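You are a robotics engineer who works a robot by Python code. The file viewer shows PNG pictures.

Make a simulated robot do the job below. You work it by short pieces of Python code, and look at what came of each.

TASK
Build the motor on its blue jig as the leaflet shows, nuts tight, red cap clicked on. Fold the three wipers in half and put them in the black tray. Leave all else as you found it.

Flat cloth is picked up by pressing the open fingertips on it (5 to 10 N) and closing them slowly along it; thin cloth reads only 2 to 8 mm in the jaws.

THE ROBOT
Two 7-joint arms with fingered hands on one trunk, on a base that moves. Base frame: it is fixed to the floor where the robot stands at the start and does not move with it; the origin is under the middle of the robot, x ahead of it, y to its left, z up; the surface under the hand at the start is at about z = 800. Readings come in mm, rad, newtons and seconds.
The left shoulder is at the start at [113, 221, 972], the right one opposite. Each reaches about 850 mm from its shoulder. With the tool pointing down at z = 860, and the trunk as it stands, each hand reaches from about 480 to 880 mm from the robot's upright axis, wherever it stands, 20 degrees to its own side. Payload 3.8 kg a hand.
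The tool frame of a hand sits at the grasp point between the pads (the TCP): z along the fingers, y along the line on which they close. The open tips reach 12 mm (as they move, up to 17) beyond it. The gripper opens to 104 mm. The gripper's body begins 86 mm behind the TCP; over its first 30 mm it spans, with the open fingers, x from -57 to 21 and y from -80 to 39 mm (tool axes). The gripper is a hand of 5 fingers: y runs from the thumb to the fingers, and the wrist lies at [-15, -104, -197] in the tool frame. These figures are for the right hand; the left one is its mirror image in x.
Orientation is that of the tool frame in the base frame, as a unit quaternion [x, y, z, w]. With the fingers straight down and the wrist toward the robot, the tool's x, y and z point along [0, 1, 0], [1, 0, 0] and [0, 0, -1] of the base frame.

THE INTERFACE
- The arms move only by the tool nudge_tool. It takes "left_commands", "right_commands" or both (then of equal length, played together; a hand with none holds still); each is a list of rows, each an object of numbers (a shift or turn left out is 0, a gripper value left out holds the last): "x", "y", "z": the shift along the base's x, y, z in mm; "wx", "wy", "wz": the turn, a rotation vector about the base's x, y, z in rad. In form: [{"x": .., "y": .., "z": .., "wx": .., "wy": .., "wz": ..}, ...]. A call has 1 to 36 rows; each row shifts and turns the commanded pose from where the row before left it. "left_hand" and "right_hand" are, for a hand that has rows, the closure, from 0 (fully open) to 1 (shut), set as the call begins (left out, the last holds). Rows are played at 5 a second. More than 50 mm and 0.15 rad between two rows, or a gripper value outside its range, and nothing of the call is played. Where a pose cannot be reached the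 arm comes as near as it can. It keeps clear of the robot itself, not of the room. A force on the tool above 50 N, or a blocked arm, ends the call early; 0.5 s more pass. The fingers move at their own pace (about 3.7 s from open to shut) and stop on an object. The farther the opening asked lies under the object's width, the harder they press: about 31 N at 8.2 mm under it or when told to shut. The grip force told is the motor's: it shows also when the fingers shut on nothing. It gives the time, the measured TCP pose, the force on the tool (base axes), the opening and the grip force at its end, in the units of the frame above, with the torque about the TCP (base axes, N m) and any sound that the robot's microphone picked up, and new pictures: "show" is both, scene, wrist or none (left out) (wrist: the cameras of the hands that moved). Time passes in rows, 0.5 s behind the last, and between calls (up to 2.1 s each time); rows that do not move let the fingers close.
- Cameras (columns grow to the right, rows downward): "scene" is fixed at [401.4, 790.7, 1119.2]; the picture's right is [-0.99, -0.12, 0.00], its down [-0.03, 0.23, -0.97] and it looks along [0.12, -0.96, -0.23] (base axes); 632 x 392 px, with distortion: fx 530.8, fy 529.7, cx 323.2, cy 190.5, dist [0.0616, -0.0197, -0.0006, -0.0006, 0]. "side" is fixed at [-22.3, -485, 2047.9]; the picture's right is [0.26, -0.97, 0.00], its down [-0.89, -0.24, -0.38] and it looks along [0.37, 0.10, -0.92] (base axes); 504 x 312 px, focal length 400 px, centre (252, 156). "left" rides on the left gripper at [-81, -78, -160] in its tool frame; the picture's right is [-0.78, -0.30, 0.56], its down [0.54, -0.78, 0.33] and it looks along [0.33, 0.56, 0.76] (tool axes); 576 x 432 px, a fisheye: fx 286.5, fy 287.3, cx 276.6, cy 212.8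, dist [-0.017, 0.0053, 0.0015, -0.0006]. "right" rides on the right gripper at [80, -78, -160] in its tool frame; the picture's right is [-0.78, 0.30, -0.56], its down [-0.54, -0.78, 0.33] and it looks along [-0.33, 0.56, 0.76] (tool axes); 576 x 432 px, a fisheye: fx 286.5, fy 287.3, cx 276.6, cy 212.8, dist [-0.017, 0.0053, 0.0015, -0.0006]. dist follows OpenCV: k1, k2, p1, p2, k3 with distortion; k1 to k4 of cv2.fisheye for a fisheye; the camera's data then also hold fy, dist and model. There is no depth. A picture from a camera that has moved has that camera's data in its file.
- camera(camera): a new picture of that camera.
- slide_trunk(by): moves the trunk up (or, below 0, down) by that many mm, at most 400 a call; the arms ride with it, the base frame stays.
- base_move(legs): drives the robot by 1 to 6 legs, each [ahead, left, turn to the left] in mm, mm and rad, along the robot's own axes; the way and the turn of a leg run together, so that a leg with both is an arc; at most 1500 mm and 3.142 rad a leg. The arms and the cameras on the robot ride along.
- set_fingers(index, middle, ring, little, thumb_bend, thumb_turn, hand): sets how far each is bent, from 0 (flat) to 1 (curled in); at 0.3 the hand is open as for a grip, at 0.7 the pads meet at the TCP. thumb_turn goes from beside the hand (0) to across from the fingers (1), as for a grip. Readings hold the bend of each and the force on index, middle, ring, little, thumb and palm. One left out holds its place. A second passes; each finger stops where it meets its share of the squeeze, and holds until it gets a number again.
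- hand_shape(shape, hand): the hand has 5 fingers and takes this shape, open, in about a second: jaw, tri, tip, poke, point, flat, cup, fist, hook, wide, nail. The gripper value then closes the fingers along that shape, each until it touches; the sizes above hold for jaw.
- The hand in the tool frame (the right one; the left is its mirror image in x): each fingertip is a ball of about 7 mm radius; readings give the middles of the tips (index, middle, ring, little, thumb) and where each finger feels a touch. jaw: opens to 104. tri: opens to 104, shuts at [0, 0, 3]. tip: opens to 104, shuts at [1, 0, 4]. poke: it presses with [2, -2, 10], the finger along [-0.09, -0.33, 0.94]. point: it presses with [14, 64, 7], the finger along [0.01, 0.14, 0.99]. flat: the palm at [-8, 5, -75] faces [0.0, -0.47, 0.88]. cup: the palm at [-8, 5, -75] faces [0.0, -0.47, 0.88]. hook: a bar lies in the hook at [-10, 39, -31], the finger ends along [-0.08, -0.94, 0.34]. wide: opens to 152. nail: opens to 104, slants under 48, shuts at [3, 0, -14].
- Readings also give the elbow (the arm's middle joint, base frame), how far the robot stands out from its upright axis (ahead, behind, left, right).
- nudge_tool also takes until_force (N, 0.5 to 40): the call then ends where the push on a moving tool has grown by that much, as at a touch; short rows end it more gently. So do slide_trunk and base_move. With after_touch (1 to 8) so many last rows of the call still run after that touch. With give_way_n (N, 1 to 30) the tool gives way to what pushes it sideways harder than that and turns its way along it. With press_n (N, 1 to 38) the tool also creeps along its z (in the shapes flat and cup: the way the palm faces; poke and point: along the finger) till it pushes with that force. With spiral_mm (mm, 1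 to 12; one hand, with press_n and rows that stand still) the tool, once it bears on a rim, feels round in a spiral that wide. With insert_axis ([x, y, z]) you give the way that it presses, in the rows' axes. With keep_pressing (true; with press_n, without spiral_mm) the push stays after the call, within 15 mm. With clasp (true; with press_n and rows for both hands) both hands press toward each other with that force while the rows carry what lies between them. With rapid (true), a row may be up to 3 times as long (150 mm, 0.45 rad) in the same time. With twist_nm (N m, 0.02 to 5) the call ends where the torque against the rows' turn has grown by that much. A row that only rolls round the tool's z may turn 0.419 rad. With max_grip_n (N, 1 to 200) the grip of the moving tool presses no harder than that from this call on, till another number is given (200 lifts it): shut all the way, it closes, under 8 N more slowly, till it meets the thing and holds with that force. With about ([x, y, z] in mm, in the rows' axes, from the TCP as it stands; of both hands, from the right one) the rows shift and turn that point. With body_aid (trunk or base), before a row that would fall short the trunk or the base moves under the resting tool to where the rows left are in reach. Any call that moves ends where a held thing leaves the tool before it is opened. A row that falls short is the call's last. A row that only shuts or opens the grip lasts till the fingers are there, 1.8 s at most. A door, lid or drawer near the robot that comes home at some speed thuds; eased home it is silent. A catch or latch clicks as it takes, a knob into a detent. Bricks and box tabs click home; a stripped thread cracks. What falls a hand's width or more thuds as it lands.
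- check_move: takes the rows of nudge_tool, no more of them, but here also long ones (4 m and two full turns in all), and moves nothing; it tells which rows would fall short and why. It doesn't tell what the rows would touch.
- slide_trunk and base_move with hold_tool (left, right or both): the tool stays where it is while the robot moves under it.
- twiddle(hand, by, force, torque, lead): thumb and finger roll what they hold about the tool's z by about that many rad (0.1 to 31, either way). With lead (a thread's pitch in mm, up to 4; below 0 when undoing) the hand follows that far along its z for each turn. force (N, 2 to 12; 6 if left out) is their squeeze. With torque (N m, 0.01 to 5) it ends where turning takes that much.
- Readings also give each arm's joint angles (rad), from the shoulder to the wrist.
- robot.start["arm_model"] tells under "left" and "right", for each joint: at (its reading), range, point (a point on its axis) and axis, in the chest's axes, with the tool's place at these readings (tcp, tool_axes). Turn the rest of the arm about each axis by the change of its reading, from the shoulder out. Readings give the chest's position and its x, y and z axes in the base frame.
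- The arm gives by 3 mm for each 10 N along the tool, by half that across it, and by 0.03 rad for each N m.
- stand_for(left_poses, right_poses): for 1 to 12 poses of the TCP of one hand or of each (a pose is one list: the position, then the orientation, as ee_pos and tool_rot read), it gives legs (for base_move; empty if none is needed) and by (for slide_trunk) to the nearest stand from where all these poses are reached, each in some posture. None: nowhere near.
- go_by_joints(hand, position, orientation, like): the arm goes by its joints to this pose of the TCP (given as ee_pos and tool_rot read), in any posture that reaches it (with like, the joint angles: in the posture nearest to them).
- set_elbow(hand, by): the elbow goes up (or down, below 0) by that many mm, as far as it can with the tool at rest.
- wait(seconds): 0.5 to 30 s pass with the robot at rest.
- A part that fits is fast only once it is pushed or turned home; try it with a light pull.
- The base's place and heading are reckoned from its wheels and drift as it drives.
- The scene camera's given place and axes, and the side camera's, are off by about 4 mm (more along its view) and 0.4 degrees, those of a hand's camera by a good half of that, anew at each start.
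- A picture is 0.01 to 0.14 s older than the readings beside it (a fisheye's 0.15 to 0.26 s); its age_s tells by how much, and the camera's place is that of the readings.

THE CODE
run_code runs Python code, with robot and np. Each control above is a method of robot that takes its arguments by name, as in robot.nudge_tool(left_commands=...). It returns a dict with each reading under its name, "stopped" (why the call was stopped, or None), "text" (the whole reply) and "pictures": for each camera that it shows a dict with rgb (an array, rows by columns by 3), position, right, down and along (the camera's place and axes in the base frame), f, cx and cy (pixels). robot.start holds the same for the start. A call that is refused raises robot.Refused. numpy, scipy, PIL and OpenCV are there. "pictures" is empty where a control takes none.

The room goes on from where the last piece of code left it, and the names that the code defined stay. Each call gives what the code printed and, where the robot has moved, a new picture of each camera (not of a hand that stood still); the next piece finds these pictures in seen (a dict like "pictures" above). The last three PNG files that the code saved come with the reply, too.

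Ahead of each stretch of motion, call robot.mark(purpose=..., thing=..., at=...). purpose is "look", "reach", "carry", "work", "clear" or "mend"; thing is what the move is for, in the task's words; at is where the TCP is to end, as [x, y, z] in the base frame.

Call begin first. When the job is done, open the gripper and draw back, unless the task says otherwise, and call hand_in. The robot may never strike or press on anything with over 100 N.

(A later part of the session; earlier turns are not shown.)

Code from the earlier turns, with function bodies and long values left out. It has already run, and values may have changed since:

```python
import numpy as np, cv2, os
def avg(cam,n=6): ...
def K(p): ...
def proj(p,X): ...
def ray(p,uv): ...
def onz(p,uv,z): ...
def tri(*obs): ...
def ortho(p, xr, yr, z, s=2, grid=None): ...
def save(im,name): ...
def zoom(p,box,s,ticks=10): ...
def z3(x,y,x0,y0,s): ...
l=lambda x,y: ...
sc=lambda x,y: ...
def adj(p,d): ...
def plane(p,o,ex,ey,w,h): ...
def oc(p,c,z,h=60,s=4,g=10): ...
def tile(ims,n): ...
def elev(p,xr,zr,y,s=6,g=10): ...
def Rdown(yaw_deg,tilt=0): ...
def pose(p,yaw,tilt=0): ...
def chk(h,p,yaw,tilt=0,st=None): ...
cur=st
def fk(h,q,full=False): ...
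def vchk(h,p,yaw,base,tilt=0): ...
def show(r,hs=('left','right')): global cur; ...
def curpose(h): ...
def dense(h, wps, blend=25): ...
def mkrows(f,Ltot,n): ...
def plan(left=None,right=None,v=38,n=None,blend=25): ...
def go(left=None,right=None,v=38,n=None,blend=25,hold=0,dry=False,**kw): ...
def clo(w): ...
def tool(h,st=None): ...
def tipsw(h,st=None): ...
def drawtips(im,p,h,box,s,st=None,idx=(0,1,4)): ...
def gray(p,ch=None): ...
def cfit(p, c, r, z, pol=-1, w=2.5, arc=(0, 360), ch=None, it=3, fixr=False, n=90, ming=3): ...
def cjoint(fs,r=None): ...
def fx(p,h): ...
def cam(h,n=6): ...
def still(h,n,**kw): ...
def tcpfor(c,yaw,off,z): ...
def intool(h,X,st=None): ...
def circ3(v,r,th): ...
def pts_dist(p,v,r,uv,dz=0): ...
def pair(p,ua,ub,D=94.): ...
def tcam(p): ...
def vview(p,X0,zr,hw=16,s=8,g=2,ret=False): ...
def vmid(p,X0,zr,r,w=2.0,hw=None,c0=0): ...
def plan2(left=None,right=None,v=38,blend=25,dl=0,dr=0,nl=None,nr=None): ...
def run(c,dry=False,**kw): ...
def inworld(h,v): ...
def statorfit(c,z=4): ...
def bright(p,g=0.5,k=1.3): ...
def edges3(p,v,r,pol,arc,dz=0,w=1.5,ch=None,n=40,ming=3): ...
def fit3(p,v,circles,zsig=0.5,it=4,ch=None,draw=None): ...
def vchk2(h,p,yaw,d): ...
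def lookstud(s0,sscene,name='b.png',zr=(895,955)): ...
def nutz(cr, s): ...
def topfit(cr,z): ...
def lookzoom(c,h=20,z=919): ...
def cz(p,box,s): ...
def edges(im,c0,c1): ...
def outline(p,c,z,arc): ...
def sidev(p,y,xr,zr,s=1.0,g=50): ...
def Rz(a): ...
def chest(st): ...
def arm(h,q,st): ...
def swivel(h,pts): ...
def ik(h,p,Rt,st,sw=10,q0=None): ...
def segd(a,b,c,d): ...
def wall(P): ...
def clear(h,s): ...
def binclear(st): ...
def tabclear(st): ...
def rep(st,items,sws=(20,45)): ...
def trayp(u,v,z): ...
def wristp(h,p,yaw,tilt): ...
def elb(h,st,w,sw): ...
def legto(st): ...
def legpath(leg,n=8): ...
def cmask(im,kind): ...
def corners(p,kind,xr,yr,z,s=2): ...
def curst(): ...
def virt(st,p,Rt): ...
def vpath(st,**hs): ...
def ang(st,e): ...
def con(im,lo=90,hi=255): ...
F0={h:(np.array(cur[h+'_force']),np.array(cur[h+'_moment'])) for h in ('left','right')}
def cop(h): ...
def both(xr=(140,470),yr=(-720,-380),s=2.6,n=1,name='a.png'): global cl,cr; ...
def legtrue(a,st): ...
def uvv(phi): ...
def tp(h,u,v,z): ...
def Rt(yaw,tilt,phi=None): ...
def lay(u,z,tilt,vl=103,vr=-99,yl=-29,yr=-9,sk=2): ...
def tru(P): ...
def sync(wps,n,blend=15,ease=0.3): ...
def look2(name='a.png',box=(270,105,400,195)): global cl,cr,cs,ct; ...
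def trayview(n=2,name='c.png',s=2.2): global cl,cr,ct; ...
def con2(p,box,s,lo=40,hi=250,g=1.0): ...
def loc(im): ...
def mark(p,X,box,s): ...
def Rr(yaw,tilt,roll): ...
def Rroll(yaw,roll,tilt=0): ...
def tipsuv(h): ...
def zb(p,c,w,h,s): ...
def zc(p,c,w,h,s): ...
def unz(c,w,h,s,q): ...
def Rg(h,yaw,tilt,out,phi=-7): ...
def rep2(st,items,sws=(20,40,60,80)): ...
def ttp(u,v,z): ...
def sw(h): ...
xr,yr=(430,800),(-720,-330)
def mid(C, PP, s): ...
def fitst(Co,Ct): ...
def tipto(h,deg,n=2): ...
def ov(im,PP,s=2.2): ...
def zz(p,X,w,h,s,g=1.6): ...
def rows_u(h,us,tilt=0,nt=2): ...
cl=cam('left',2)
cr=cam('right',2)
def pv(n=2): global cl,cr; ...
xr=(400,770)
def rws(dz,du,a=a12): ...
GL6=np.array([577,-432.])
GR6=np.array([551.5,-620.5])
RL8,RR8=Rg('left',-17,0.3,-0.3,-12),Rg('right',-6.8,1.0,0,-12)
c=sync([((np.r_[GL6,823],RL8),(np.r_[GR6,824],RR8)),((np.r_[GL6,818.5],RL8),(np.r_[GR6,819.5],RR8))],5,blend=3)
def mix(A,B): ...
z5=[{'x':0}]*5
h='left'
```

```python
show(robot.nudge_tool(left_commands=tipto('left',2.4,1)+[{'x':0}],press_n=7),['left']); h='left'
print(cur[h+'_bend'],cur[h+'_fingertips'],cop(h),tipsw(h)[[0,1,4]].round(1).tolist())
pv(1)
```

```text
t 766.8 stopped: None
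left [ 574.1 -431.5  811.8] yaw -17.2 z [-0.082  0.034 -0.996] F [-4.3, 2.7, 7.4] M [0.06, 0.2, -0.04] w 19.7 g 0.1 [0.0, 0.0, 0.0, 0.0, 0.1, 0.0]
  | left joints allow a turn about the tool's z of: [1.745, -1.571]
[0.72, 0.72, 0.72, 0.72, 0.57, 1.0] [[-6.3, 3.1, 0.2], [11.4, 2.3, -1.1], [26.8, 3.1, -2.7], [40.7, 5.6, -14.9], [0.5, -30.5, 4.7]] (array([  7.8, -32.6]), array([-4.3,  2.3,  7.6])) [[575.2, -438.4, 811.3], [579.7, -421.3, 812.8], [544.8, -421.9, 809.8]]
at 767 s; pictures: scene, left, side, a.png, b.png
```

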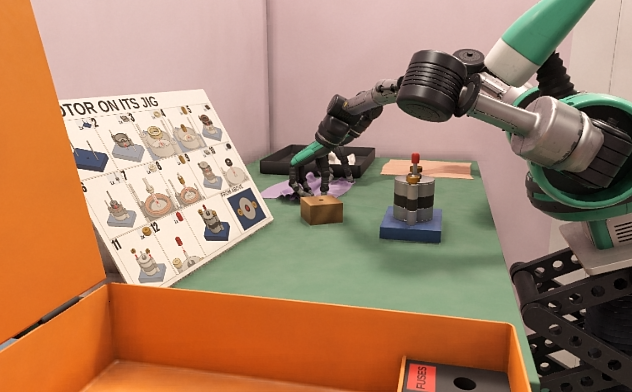

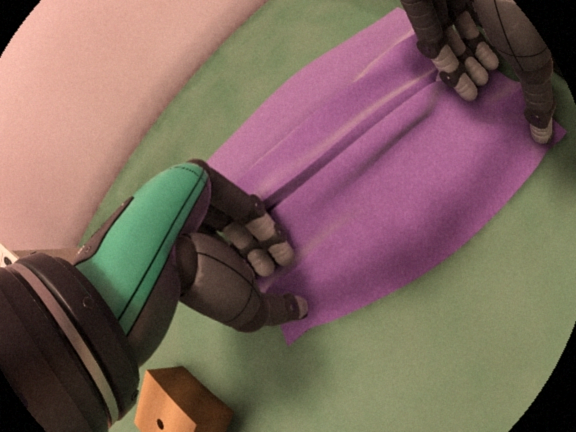

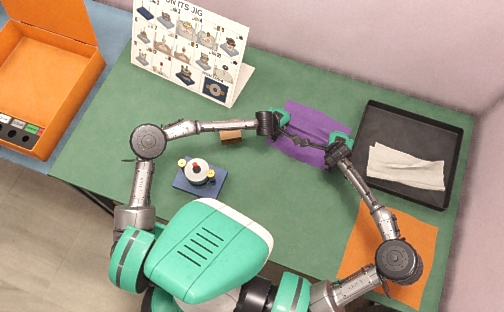

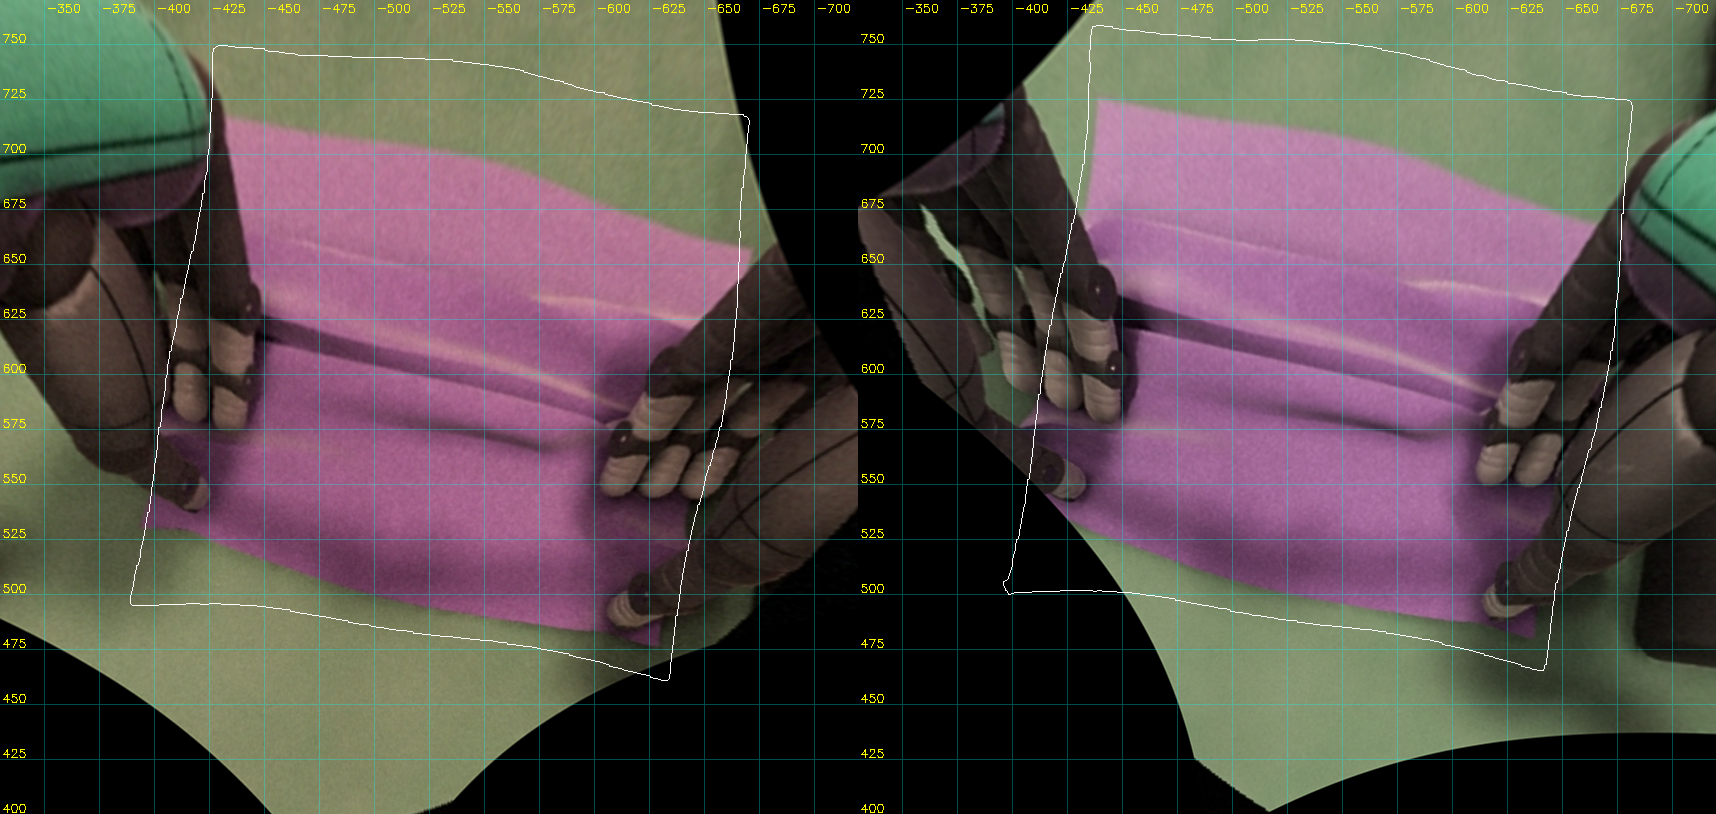

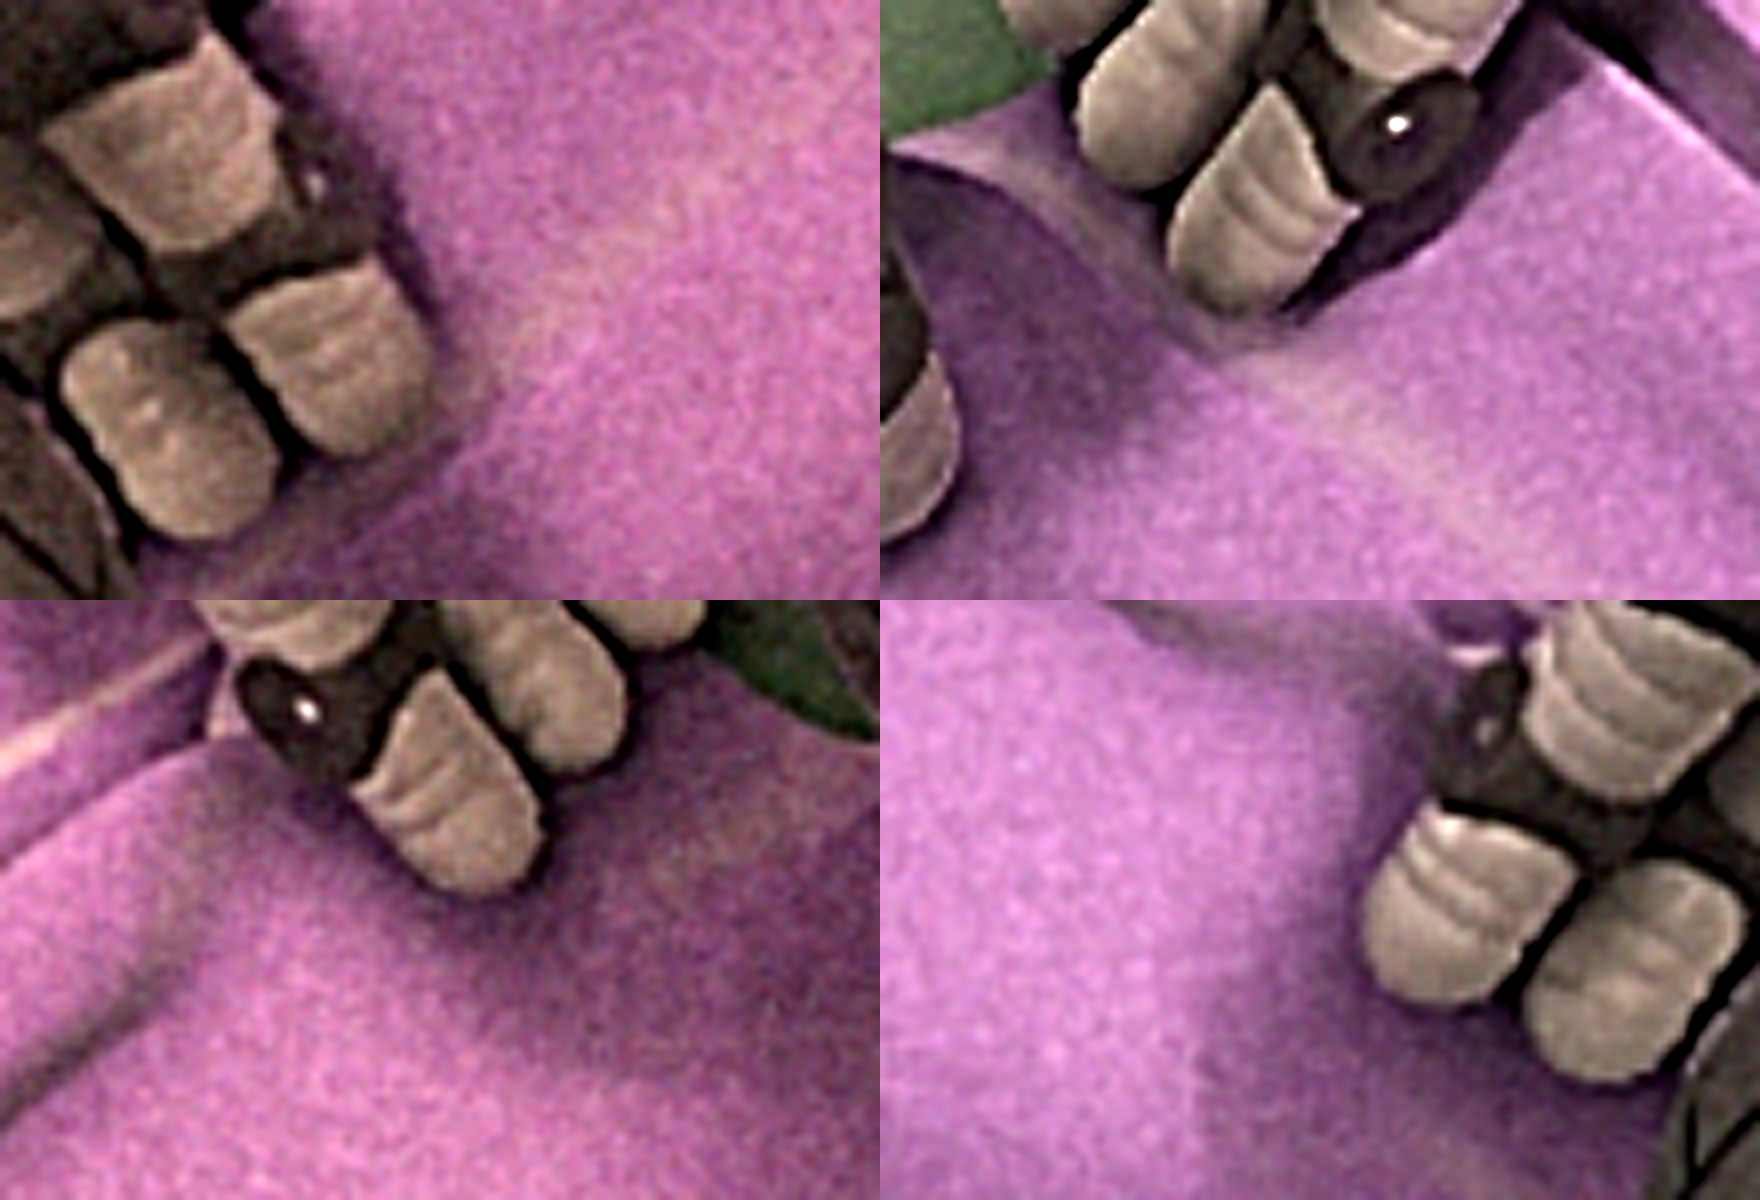

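```python
show(robot.set_fingers(hand='right',thumb_bend=.62))
def stt():
    for h in('left','right'): print(h,cur[h+'_bend'],[cur[h+'_fingertips'][k] for k in(0,1,4)],cop(h),tipsw(h)[[0,1,4]].round(1).tolist())
stt()
show(robot.nudge_tool(right_commands=tipto('right',2.2,1)+[{'x':0}],press_n=7),['right']); stt()
pv(1)
```

```text
t 768.0 stopped: None
left [ 573.2 -431.2  812.2] yaw -17.2 z [-0.08   0.035 -0.996] F [-4.1, 2.3, 6.3] M [0.06, 0.16, -0.02] w 18.0 g 0.0 [0.0, 0.0, 0.1, 0.0, 0.0, 0.0]
right [ 548.6 -619.3  812.9] yaw -6.7 z [-0.044  0.001 -0.999] F [-6.0, -1.2, 10.0] M [0.02, 0.34, 0.03] w 31.9 g 0.2 [0.0, 0.0, 0.1, 0.1, 0.2, 0.1]
  | left_mean force: [-4.06, 2.47, 6.72]
  | right_mean force: [-1.79, -1.79, 8.51]
left [0.72, 0.72, 0.72, 0.72, 0.58, 1.0] [[-5.7, 1.8, 1.1], [11.4, 2.3, -1.1], [1.6, -30.1, 4.5]] (array([ 10.9, -32.2]), array([-4.1,  1.9,  6.5])) [[573.1, -437.1, 810.9], [578.8, -421.0, 813.2], [544.7, -420.7, 810.4]]
right [0.72, 0.72, 0.72, 0.72, 0.32, 1.0] [[5.6, 3.2, 0.9], [-11.2, 2.4, -0.9], [-3.9, -43.5, 4.5]] (array([ -4.7, -39.9]), array([-5.5, -1. ,  9.7])) [[552.4, -614.1, 811.8], [549.7, -630.7, 813.7], [504.8, -618.1, 810.3]]
t 768.9 stopped: None
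right [ 548.9 -619.5  812.7] yaw -7.1 z [-0.077  0.009 -0.997] F [-5.0, -0.1, 7.7] M [-0.01, 0.25, 0.0] w 25.0 g 0.1 [0.0, 0.0, 0.2, 0.0, 0.1, 0.0]
  | right joints allow a turn about the tool's z of: [0.873, -1.571]
left [0.72, 0.72, 0.72, 0.72, 0.58, 1.0] [[-5.7, 1.8, 1.1], [11.4, 2.3, -1.1], [1.6, -30.1, 4.5]] (array([ 11.3, -35.1]), array([-4.2,  1.8,  6.6])) [[573.4, -437.1, 810.9], [579.1, -421.0, 813.2], [545.0, -420.7, 810.4]]
right [0.72, 0.72, 0.72, 0.72, 0.32, 1.0] [[5.9, 2.4, 1.1], [-11.2, 2.4, -0.9], [-2.6, -37.3, 4.7]] (array([ -9.1, -39.6]), array([-4.5,  0.1,  7.4])) [[551.9, -613.9, 811.4], [550.0, -630.9, 813.4], [511.3, -617.4, 810.9]]
at 769 s; pictures: scene, right, side, a.png, b.png
```

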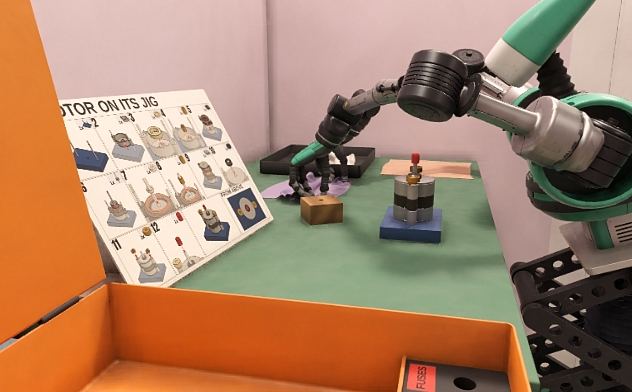

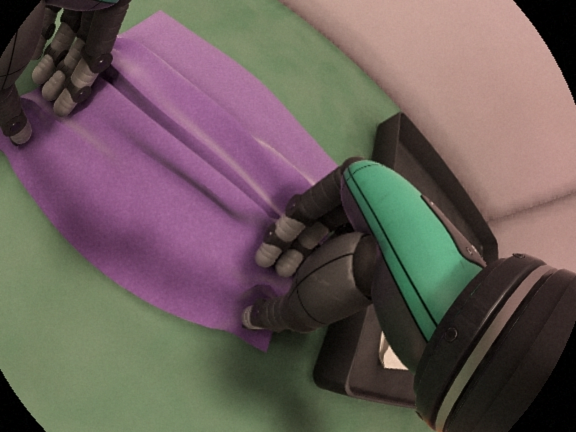

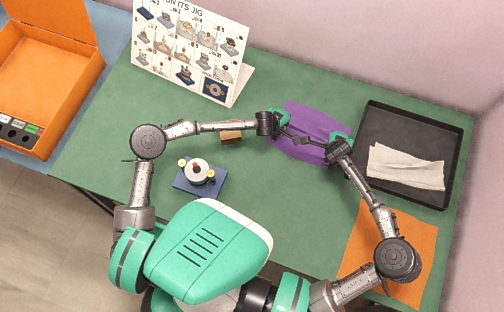

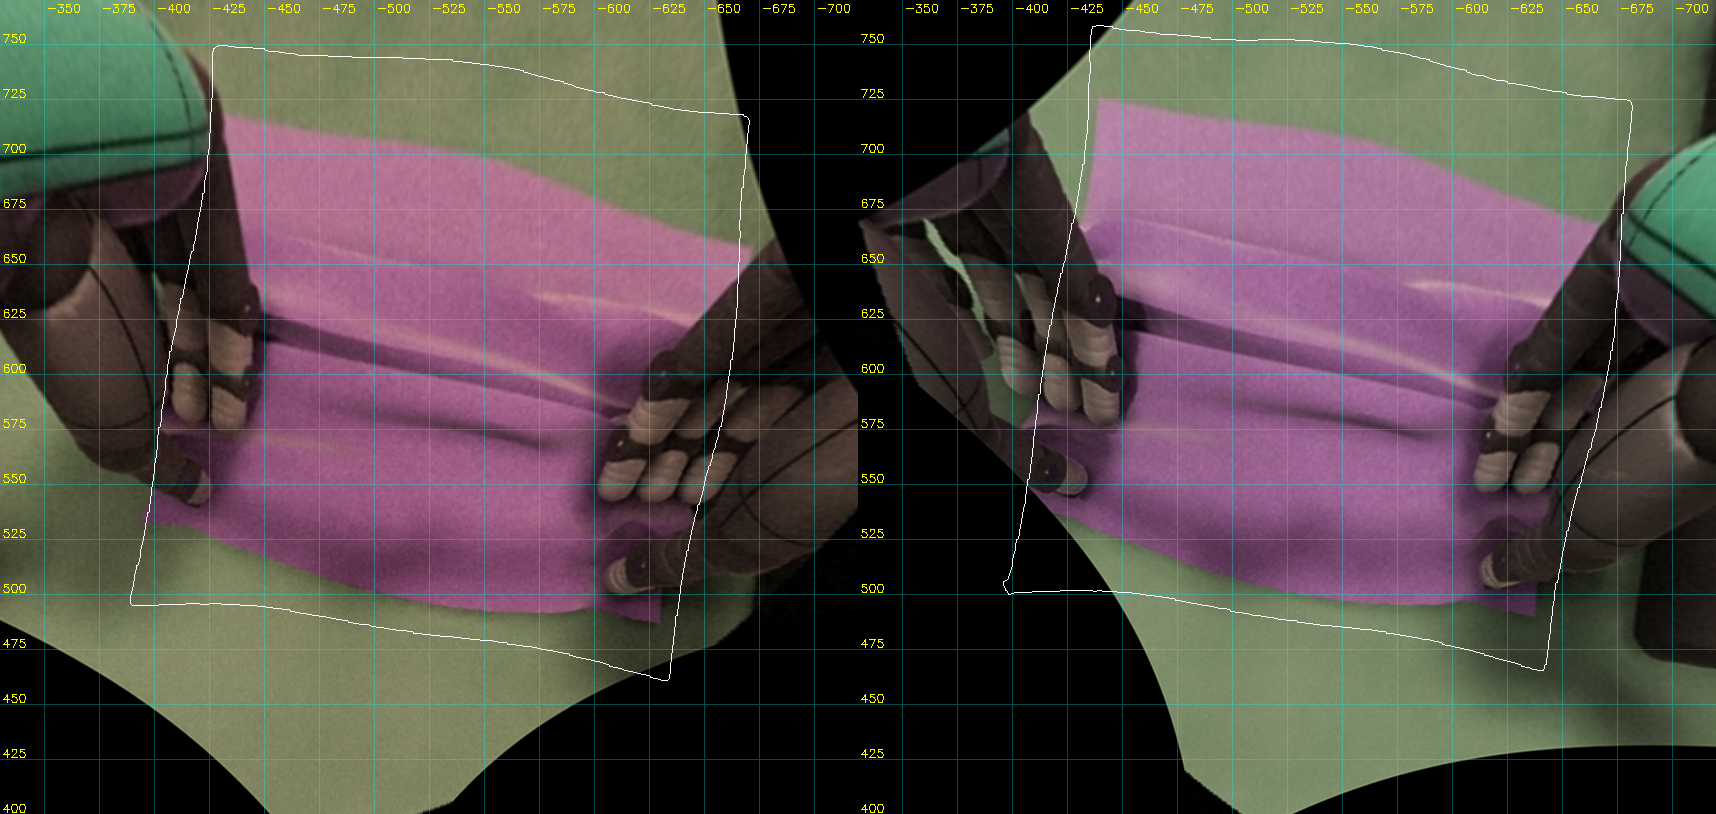

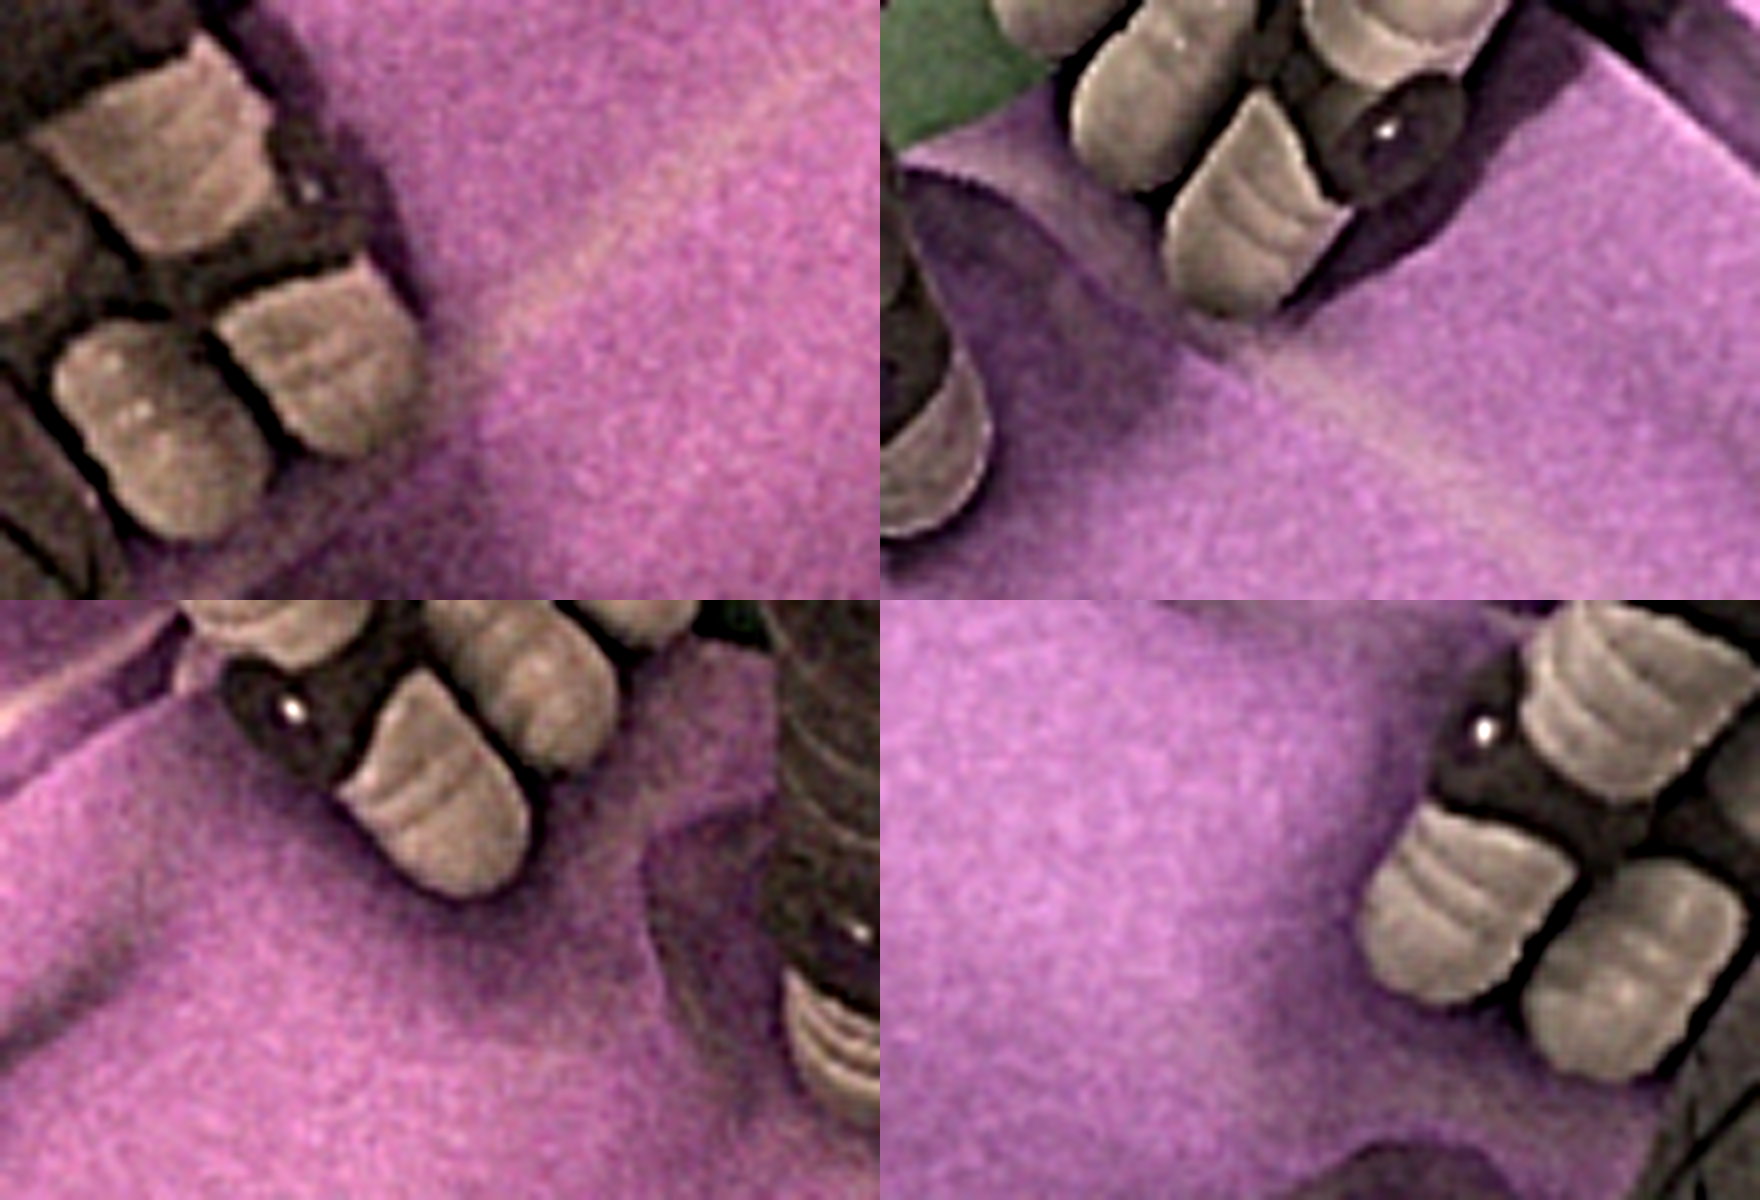

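```python
robot.set_fingers(hand='right',thumb_bend=.80)
show(robot.set_fingers(hand='left',thumb_bend=.80)); stt()
z5=[{'x':0}]*3
show(robot.nudge_tool(left_commands=z5,right_commands=z5,press_n=4)); stt()
def pv(n=2,off=-14):
    global cl,cr
    cl=cam('left',n); cr=cam('right',n)
    save(np.hstack([ortho(cl,xr,yr,802,2.2,25),ortho(cr,xr,yr,804,2.2,25)]),'a.png')
    pL=np.array(cur['left_ee_pos'])+[off,-5,-3]; pR=np.array(cur['right_ee_pos'])+[off,5,-3]
    save(np.vstack([np.hstack([zz(cl,pL,110,75,8),zz(cr,pL+[6,-9,0],110,75,8)]),np.hstack([zz(cl,pR-[6,-9,0],110,75,8),zz(cr,pR,110,75,8)])]),'b.png')
pv(1)
```

```text
t 772.0 stopped: None
left [ 573.5 -431.6  812.1] yaw -17.2 z [-0.078  0.032 -0.996] F [-4.4, 1.9, 6.3] M [0.0, 0.06, -0.01] w 3.1 g 0.0 [0.1, 0.0, 0.1, 0.1, 0.0, 0.0]
right [ 549.  -619.4  813.3] yaw -7.1 z [-0.075  0.009 -0.997] F [-4.9, 0.1, 7.9] M [0.01, 0.17, 0.0] w 4.9 g 0.1 [0.1, 0.1, 0.0, 0.1, 0.0, 0.1]
  | left_mean force: [-4.14, 1.99, 6.16]
  | right_mean force: [-5.21, 0.02, 8.29]
left [0.72, 0.72, 0.72, 0.72, 0.63, 1.0] [[-6.6, 3.0, 0.3], [11.4, 2.3, -1.1], [-1.1, -15.5, 2.3]] (array([  6.6, -14.9]), array([-4.4,  1.5,  6.5])) [[574.4, -438.8, 811.5], [579.1, -421.4, 813.1], [558.2, -428.0, 811.1]]
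right [0.72, 0.72, 0.72, 0.72, 0.63, 1.0] [[5.9, 2.4, 1.1], [-10.8, 2.8, 1.4], [0.8, -17.2, 2.7]] (array([ -4.9, -28.5]), array([-4.4,  0.3,  7.6])) [[552.0, -613.8, 812.0], [550.3, -630.5, 811.7], [531.9, -616.4, 811.9]]
t 773.3 stopped: None
left [ 574.8 -432.4  812.4] yaw -17.1 z [-0.077  0.03  -0.997] F [-2.6, 0.2, 4.2] M [-0.04, -0.02, -0.01] w 1.0 g 0.0 [0.0, 0.0, 0.1, 0.1, 0.0, 0.1]
right [ 550.7 -619.9  813.8] yaw -7.1 z [-0.072  0.009 -0.997] F [-3.7, 0.4, 4.9] M [0.0, 0.0, -0.01] w 0.6 g 0.0 [0.1, 0.0, 0.0, 0.1, 0.1, 0.0]
  | left_mean force: [-3.77, 1.03, 5.43]
  | right_mean force: [-3.72, 0.2, 5.5]
  | left joints allow a turn about the tool's z of: [1.745, -1.571]
  | right joints allow a turn about the tool's z of: [0.873, -1.571]
left [0.72, 0.72, 0.72, 0.72, 0.65, 1.0] [[-6.0, 4.0, 2.2], [11.4, 2.3, -1.1], [-2.1, -12.2, 2.0]] (array([ 6.5, -2. ]), array([-2.6, -0.2,  4.4])) [[576.7, -439.2, 809.8], [580.4, -422.2, 813.4], [562.4, -430.8, 811.4]]
right [0.71, 0.72, 0.72, 0.72, 0.66, 1.0] [[5.8, 4.3, 2.0], [-10.1, 4.3, 0.9], [1.4, -11.2, 2.1]] (array([ -5.7, -10.2]), array([-3.2,  0.6,  4.6])) [[555.5, -614.7, 811.5], [553.7, -630.4, 812.6], [539.6, -617.1, 812.5]]
at 773 s; pictures: scene, right, left, side, a.png, b.png
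```

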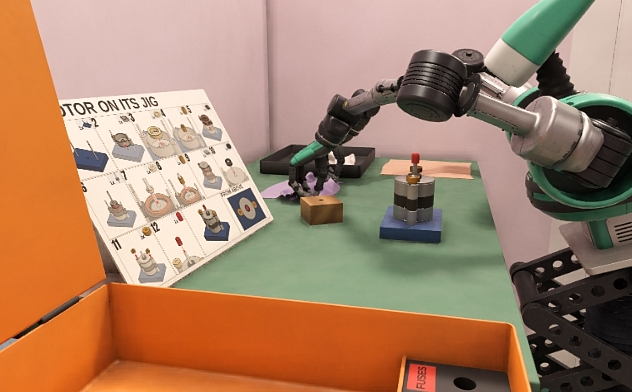

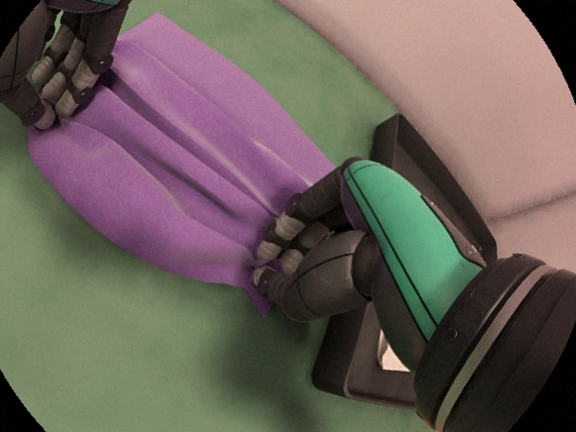

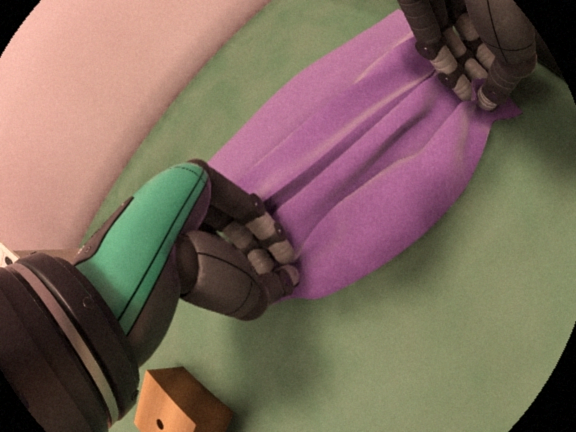

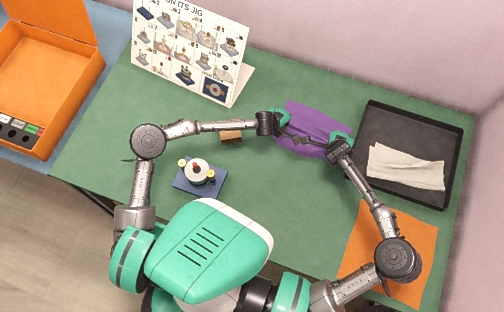

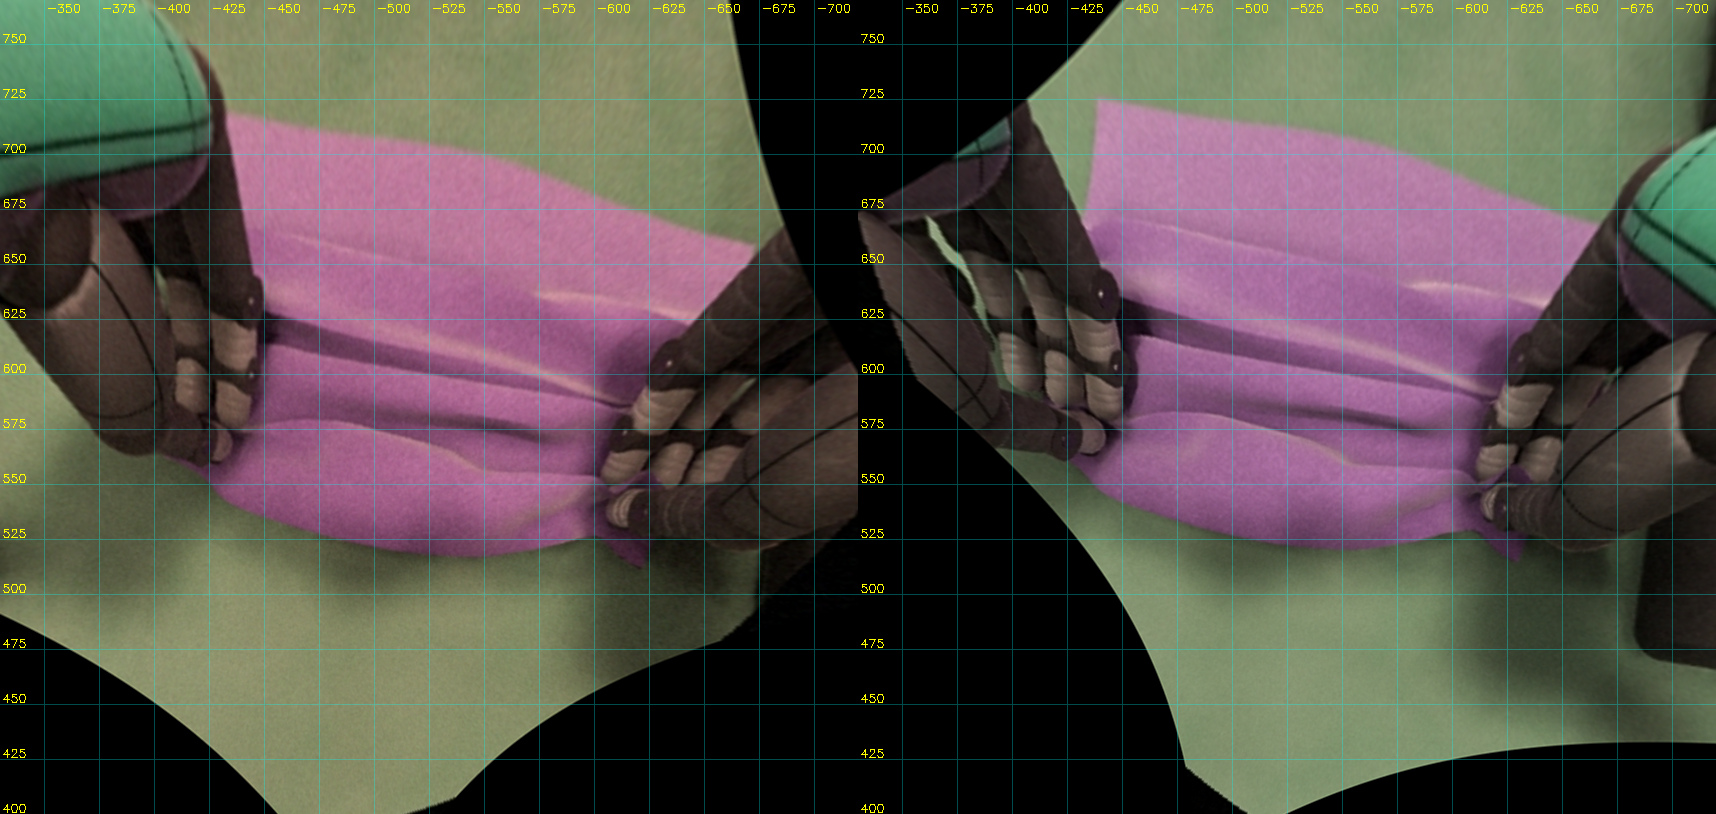

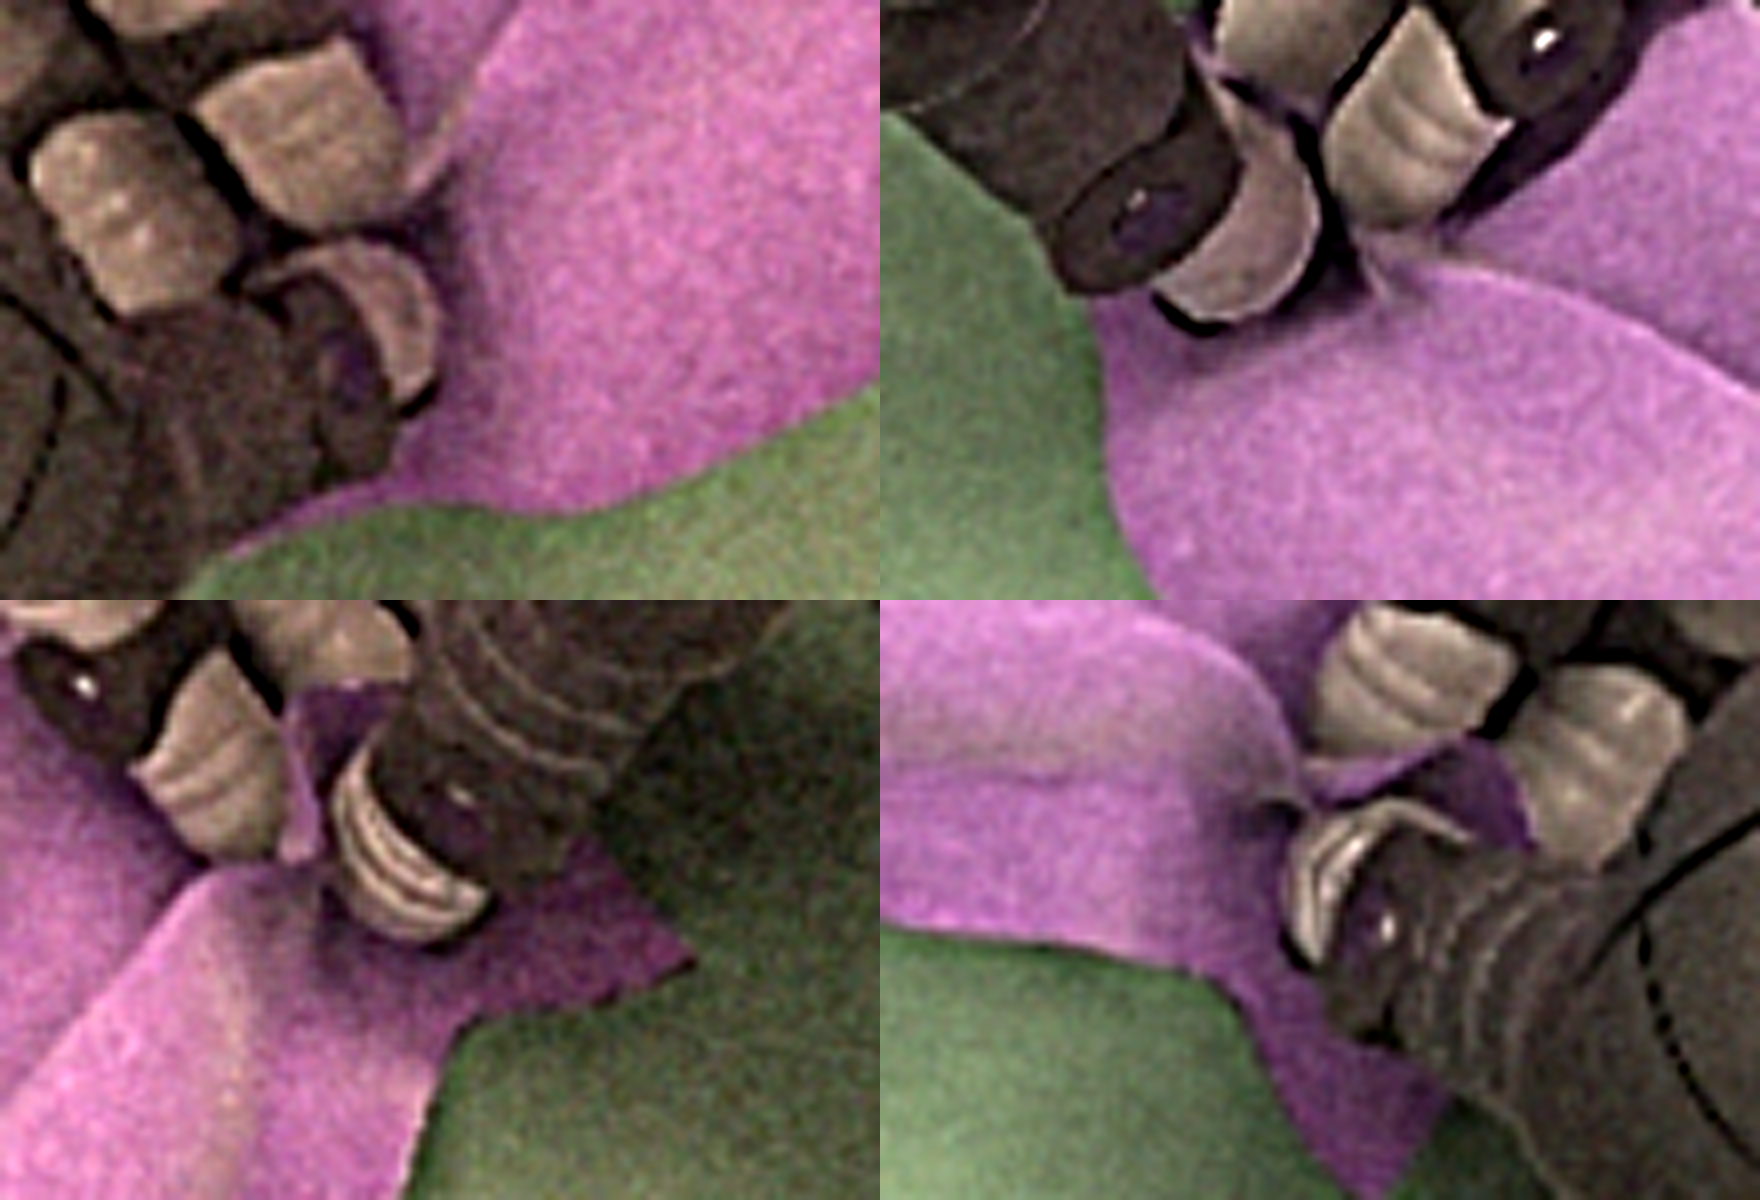

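```python
import inspect
print(xr,yr); pv(3); stt()
print({k:v for k,v in cur.items() if k not in('text','pictures')})
sc=avg('side',3); save(cv2.resize(sc['rgb'],None,fx=2.5,fy=2.5,interpolation=cv2.INTER_CUBIC),'c.png')
```

```text
(400, 770) (-720, -330)
left [0.72, 0.72, 0.72, 0.72, 0.65, 1.0] [[-6.0, 4.0, 2.2], [11.4, 2.3, -1.1], [-2.1, -12.2, 2.0]] (array([ 6.5, -2. ]), array([-2.6, -0.2,  4.4])) [[576.7, -439.2, 809.8], [580.4, -422.2, 813.4], [562.4, -430.8, 811.4]]
right [0.71, 0.72, 0.72, 0.72, 0.66, 1.0] [[5.8, 4.3, 2.0], [-10.1, 4.3, 0.9], [1.4, -11.2, 2.1]] (array([ -5.7, -10.2]), array([-3.2,  0.6,  4.6])) [[555.5, -614.7, 811.5], [553.7, -630.4, 812.6], [539.6, -617.1, 812.5]]
{'stopped': None, 'clock': 773.3, 'left_ee_pos': [574.8, -432.4, 812.4], 'left_tool_rot': [0.804, 0.594, -0.022, -0.035], 'left_force': [-2.6, 0.2, 4.2], 'left_mean force': [-3.77, 1.03, 5.43], 'left_moment': [-0.04, -0.02, -0.01], 'left_width': 1.0, 'left_finger_force': 0.0, 'left_shape': 'fingers', 'left_bend': [0.72, 0.72, 0.72, 0.72, 0.65, 1.0], 'left_finger forces': [0.0, 0.0, 0.1, 0.1, 0.0, 0.1], 'left_fingertips': [[-6.0, 4.0, 2.2], [11.4, 2.3, -1.1], [26.8, 3.1, -2.7], [40.7, 5.6, -14.9], [-2.1, -12.2, 2.0]], 'left_joint angles': [2.391, 0.326, -2.014, 1.492, 1.529, -1.002, 1.033], 'left_elbow': [336.0, -112.0, 1080.0], 'right_ee_pos': [550.7, -619.9, 813.8], 'right_tool_rot': [0.749, 0.662, -0.024, -0.027], 'right_force': [-3.7, 0.4, 4.9], 'right_mean force': [-3.72, 0.2, 5.5], 'right_moment': [0.0, 0.0, -0.01], 'right_width': 0.6, 'right_finger_force': 0.0, 'right_shape': 'fingers', 'right_bend': [0.71, 0.72, 0.72, 0.72, 0.66, 1.0], 'right_finger forces': [0.1, 0.0, 0.0, 0.1, 0.1, 0.0], 'right_fingertips': [[5.8, 4.3, 2.0], [-10.1, 4.3, 0.9], [-26.3, 3.6, -2.7], [-40.1, 5.1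, -13.9], [1.4, -11.2, 2.1]], 'right_joint angles': [-0.531, 2.409, 0.846, 1.719, 1.538, -0.908, 0.977], 'right_elbow': [187.0, -788.8, 1096.8], "left joints allow a turn about the tool's z of": [1.745, -1.571], "right joints allow a turn about the tool's z of": [0.873, -1.571], 'trunk travel left (down, up)': [-75.0, 381.0], 'robot x, y, heading': [-70.1, -356.5, -0.121], 'stands out': [710.0, 390.0, 360.0, 480.0], 'chest position': [2.7, -363.7, 983.9], 'chest axes': [[0.9236, -0.1105, -0.367], [0.1187, 0.9929, -0.0001], [0.3645, -0.0435, 0.9302]]}
at 773 s; pictures: a.png, b.png, c.png
```

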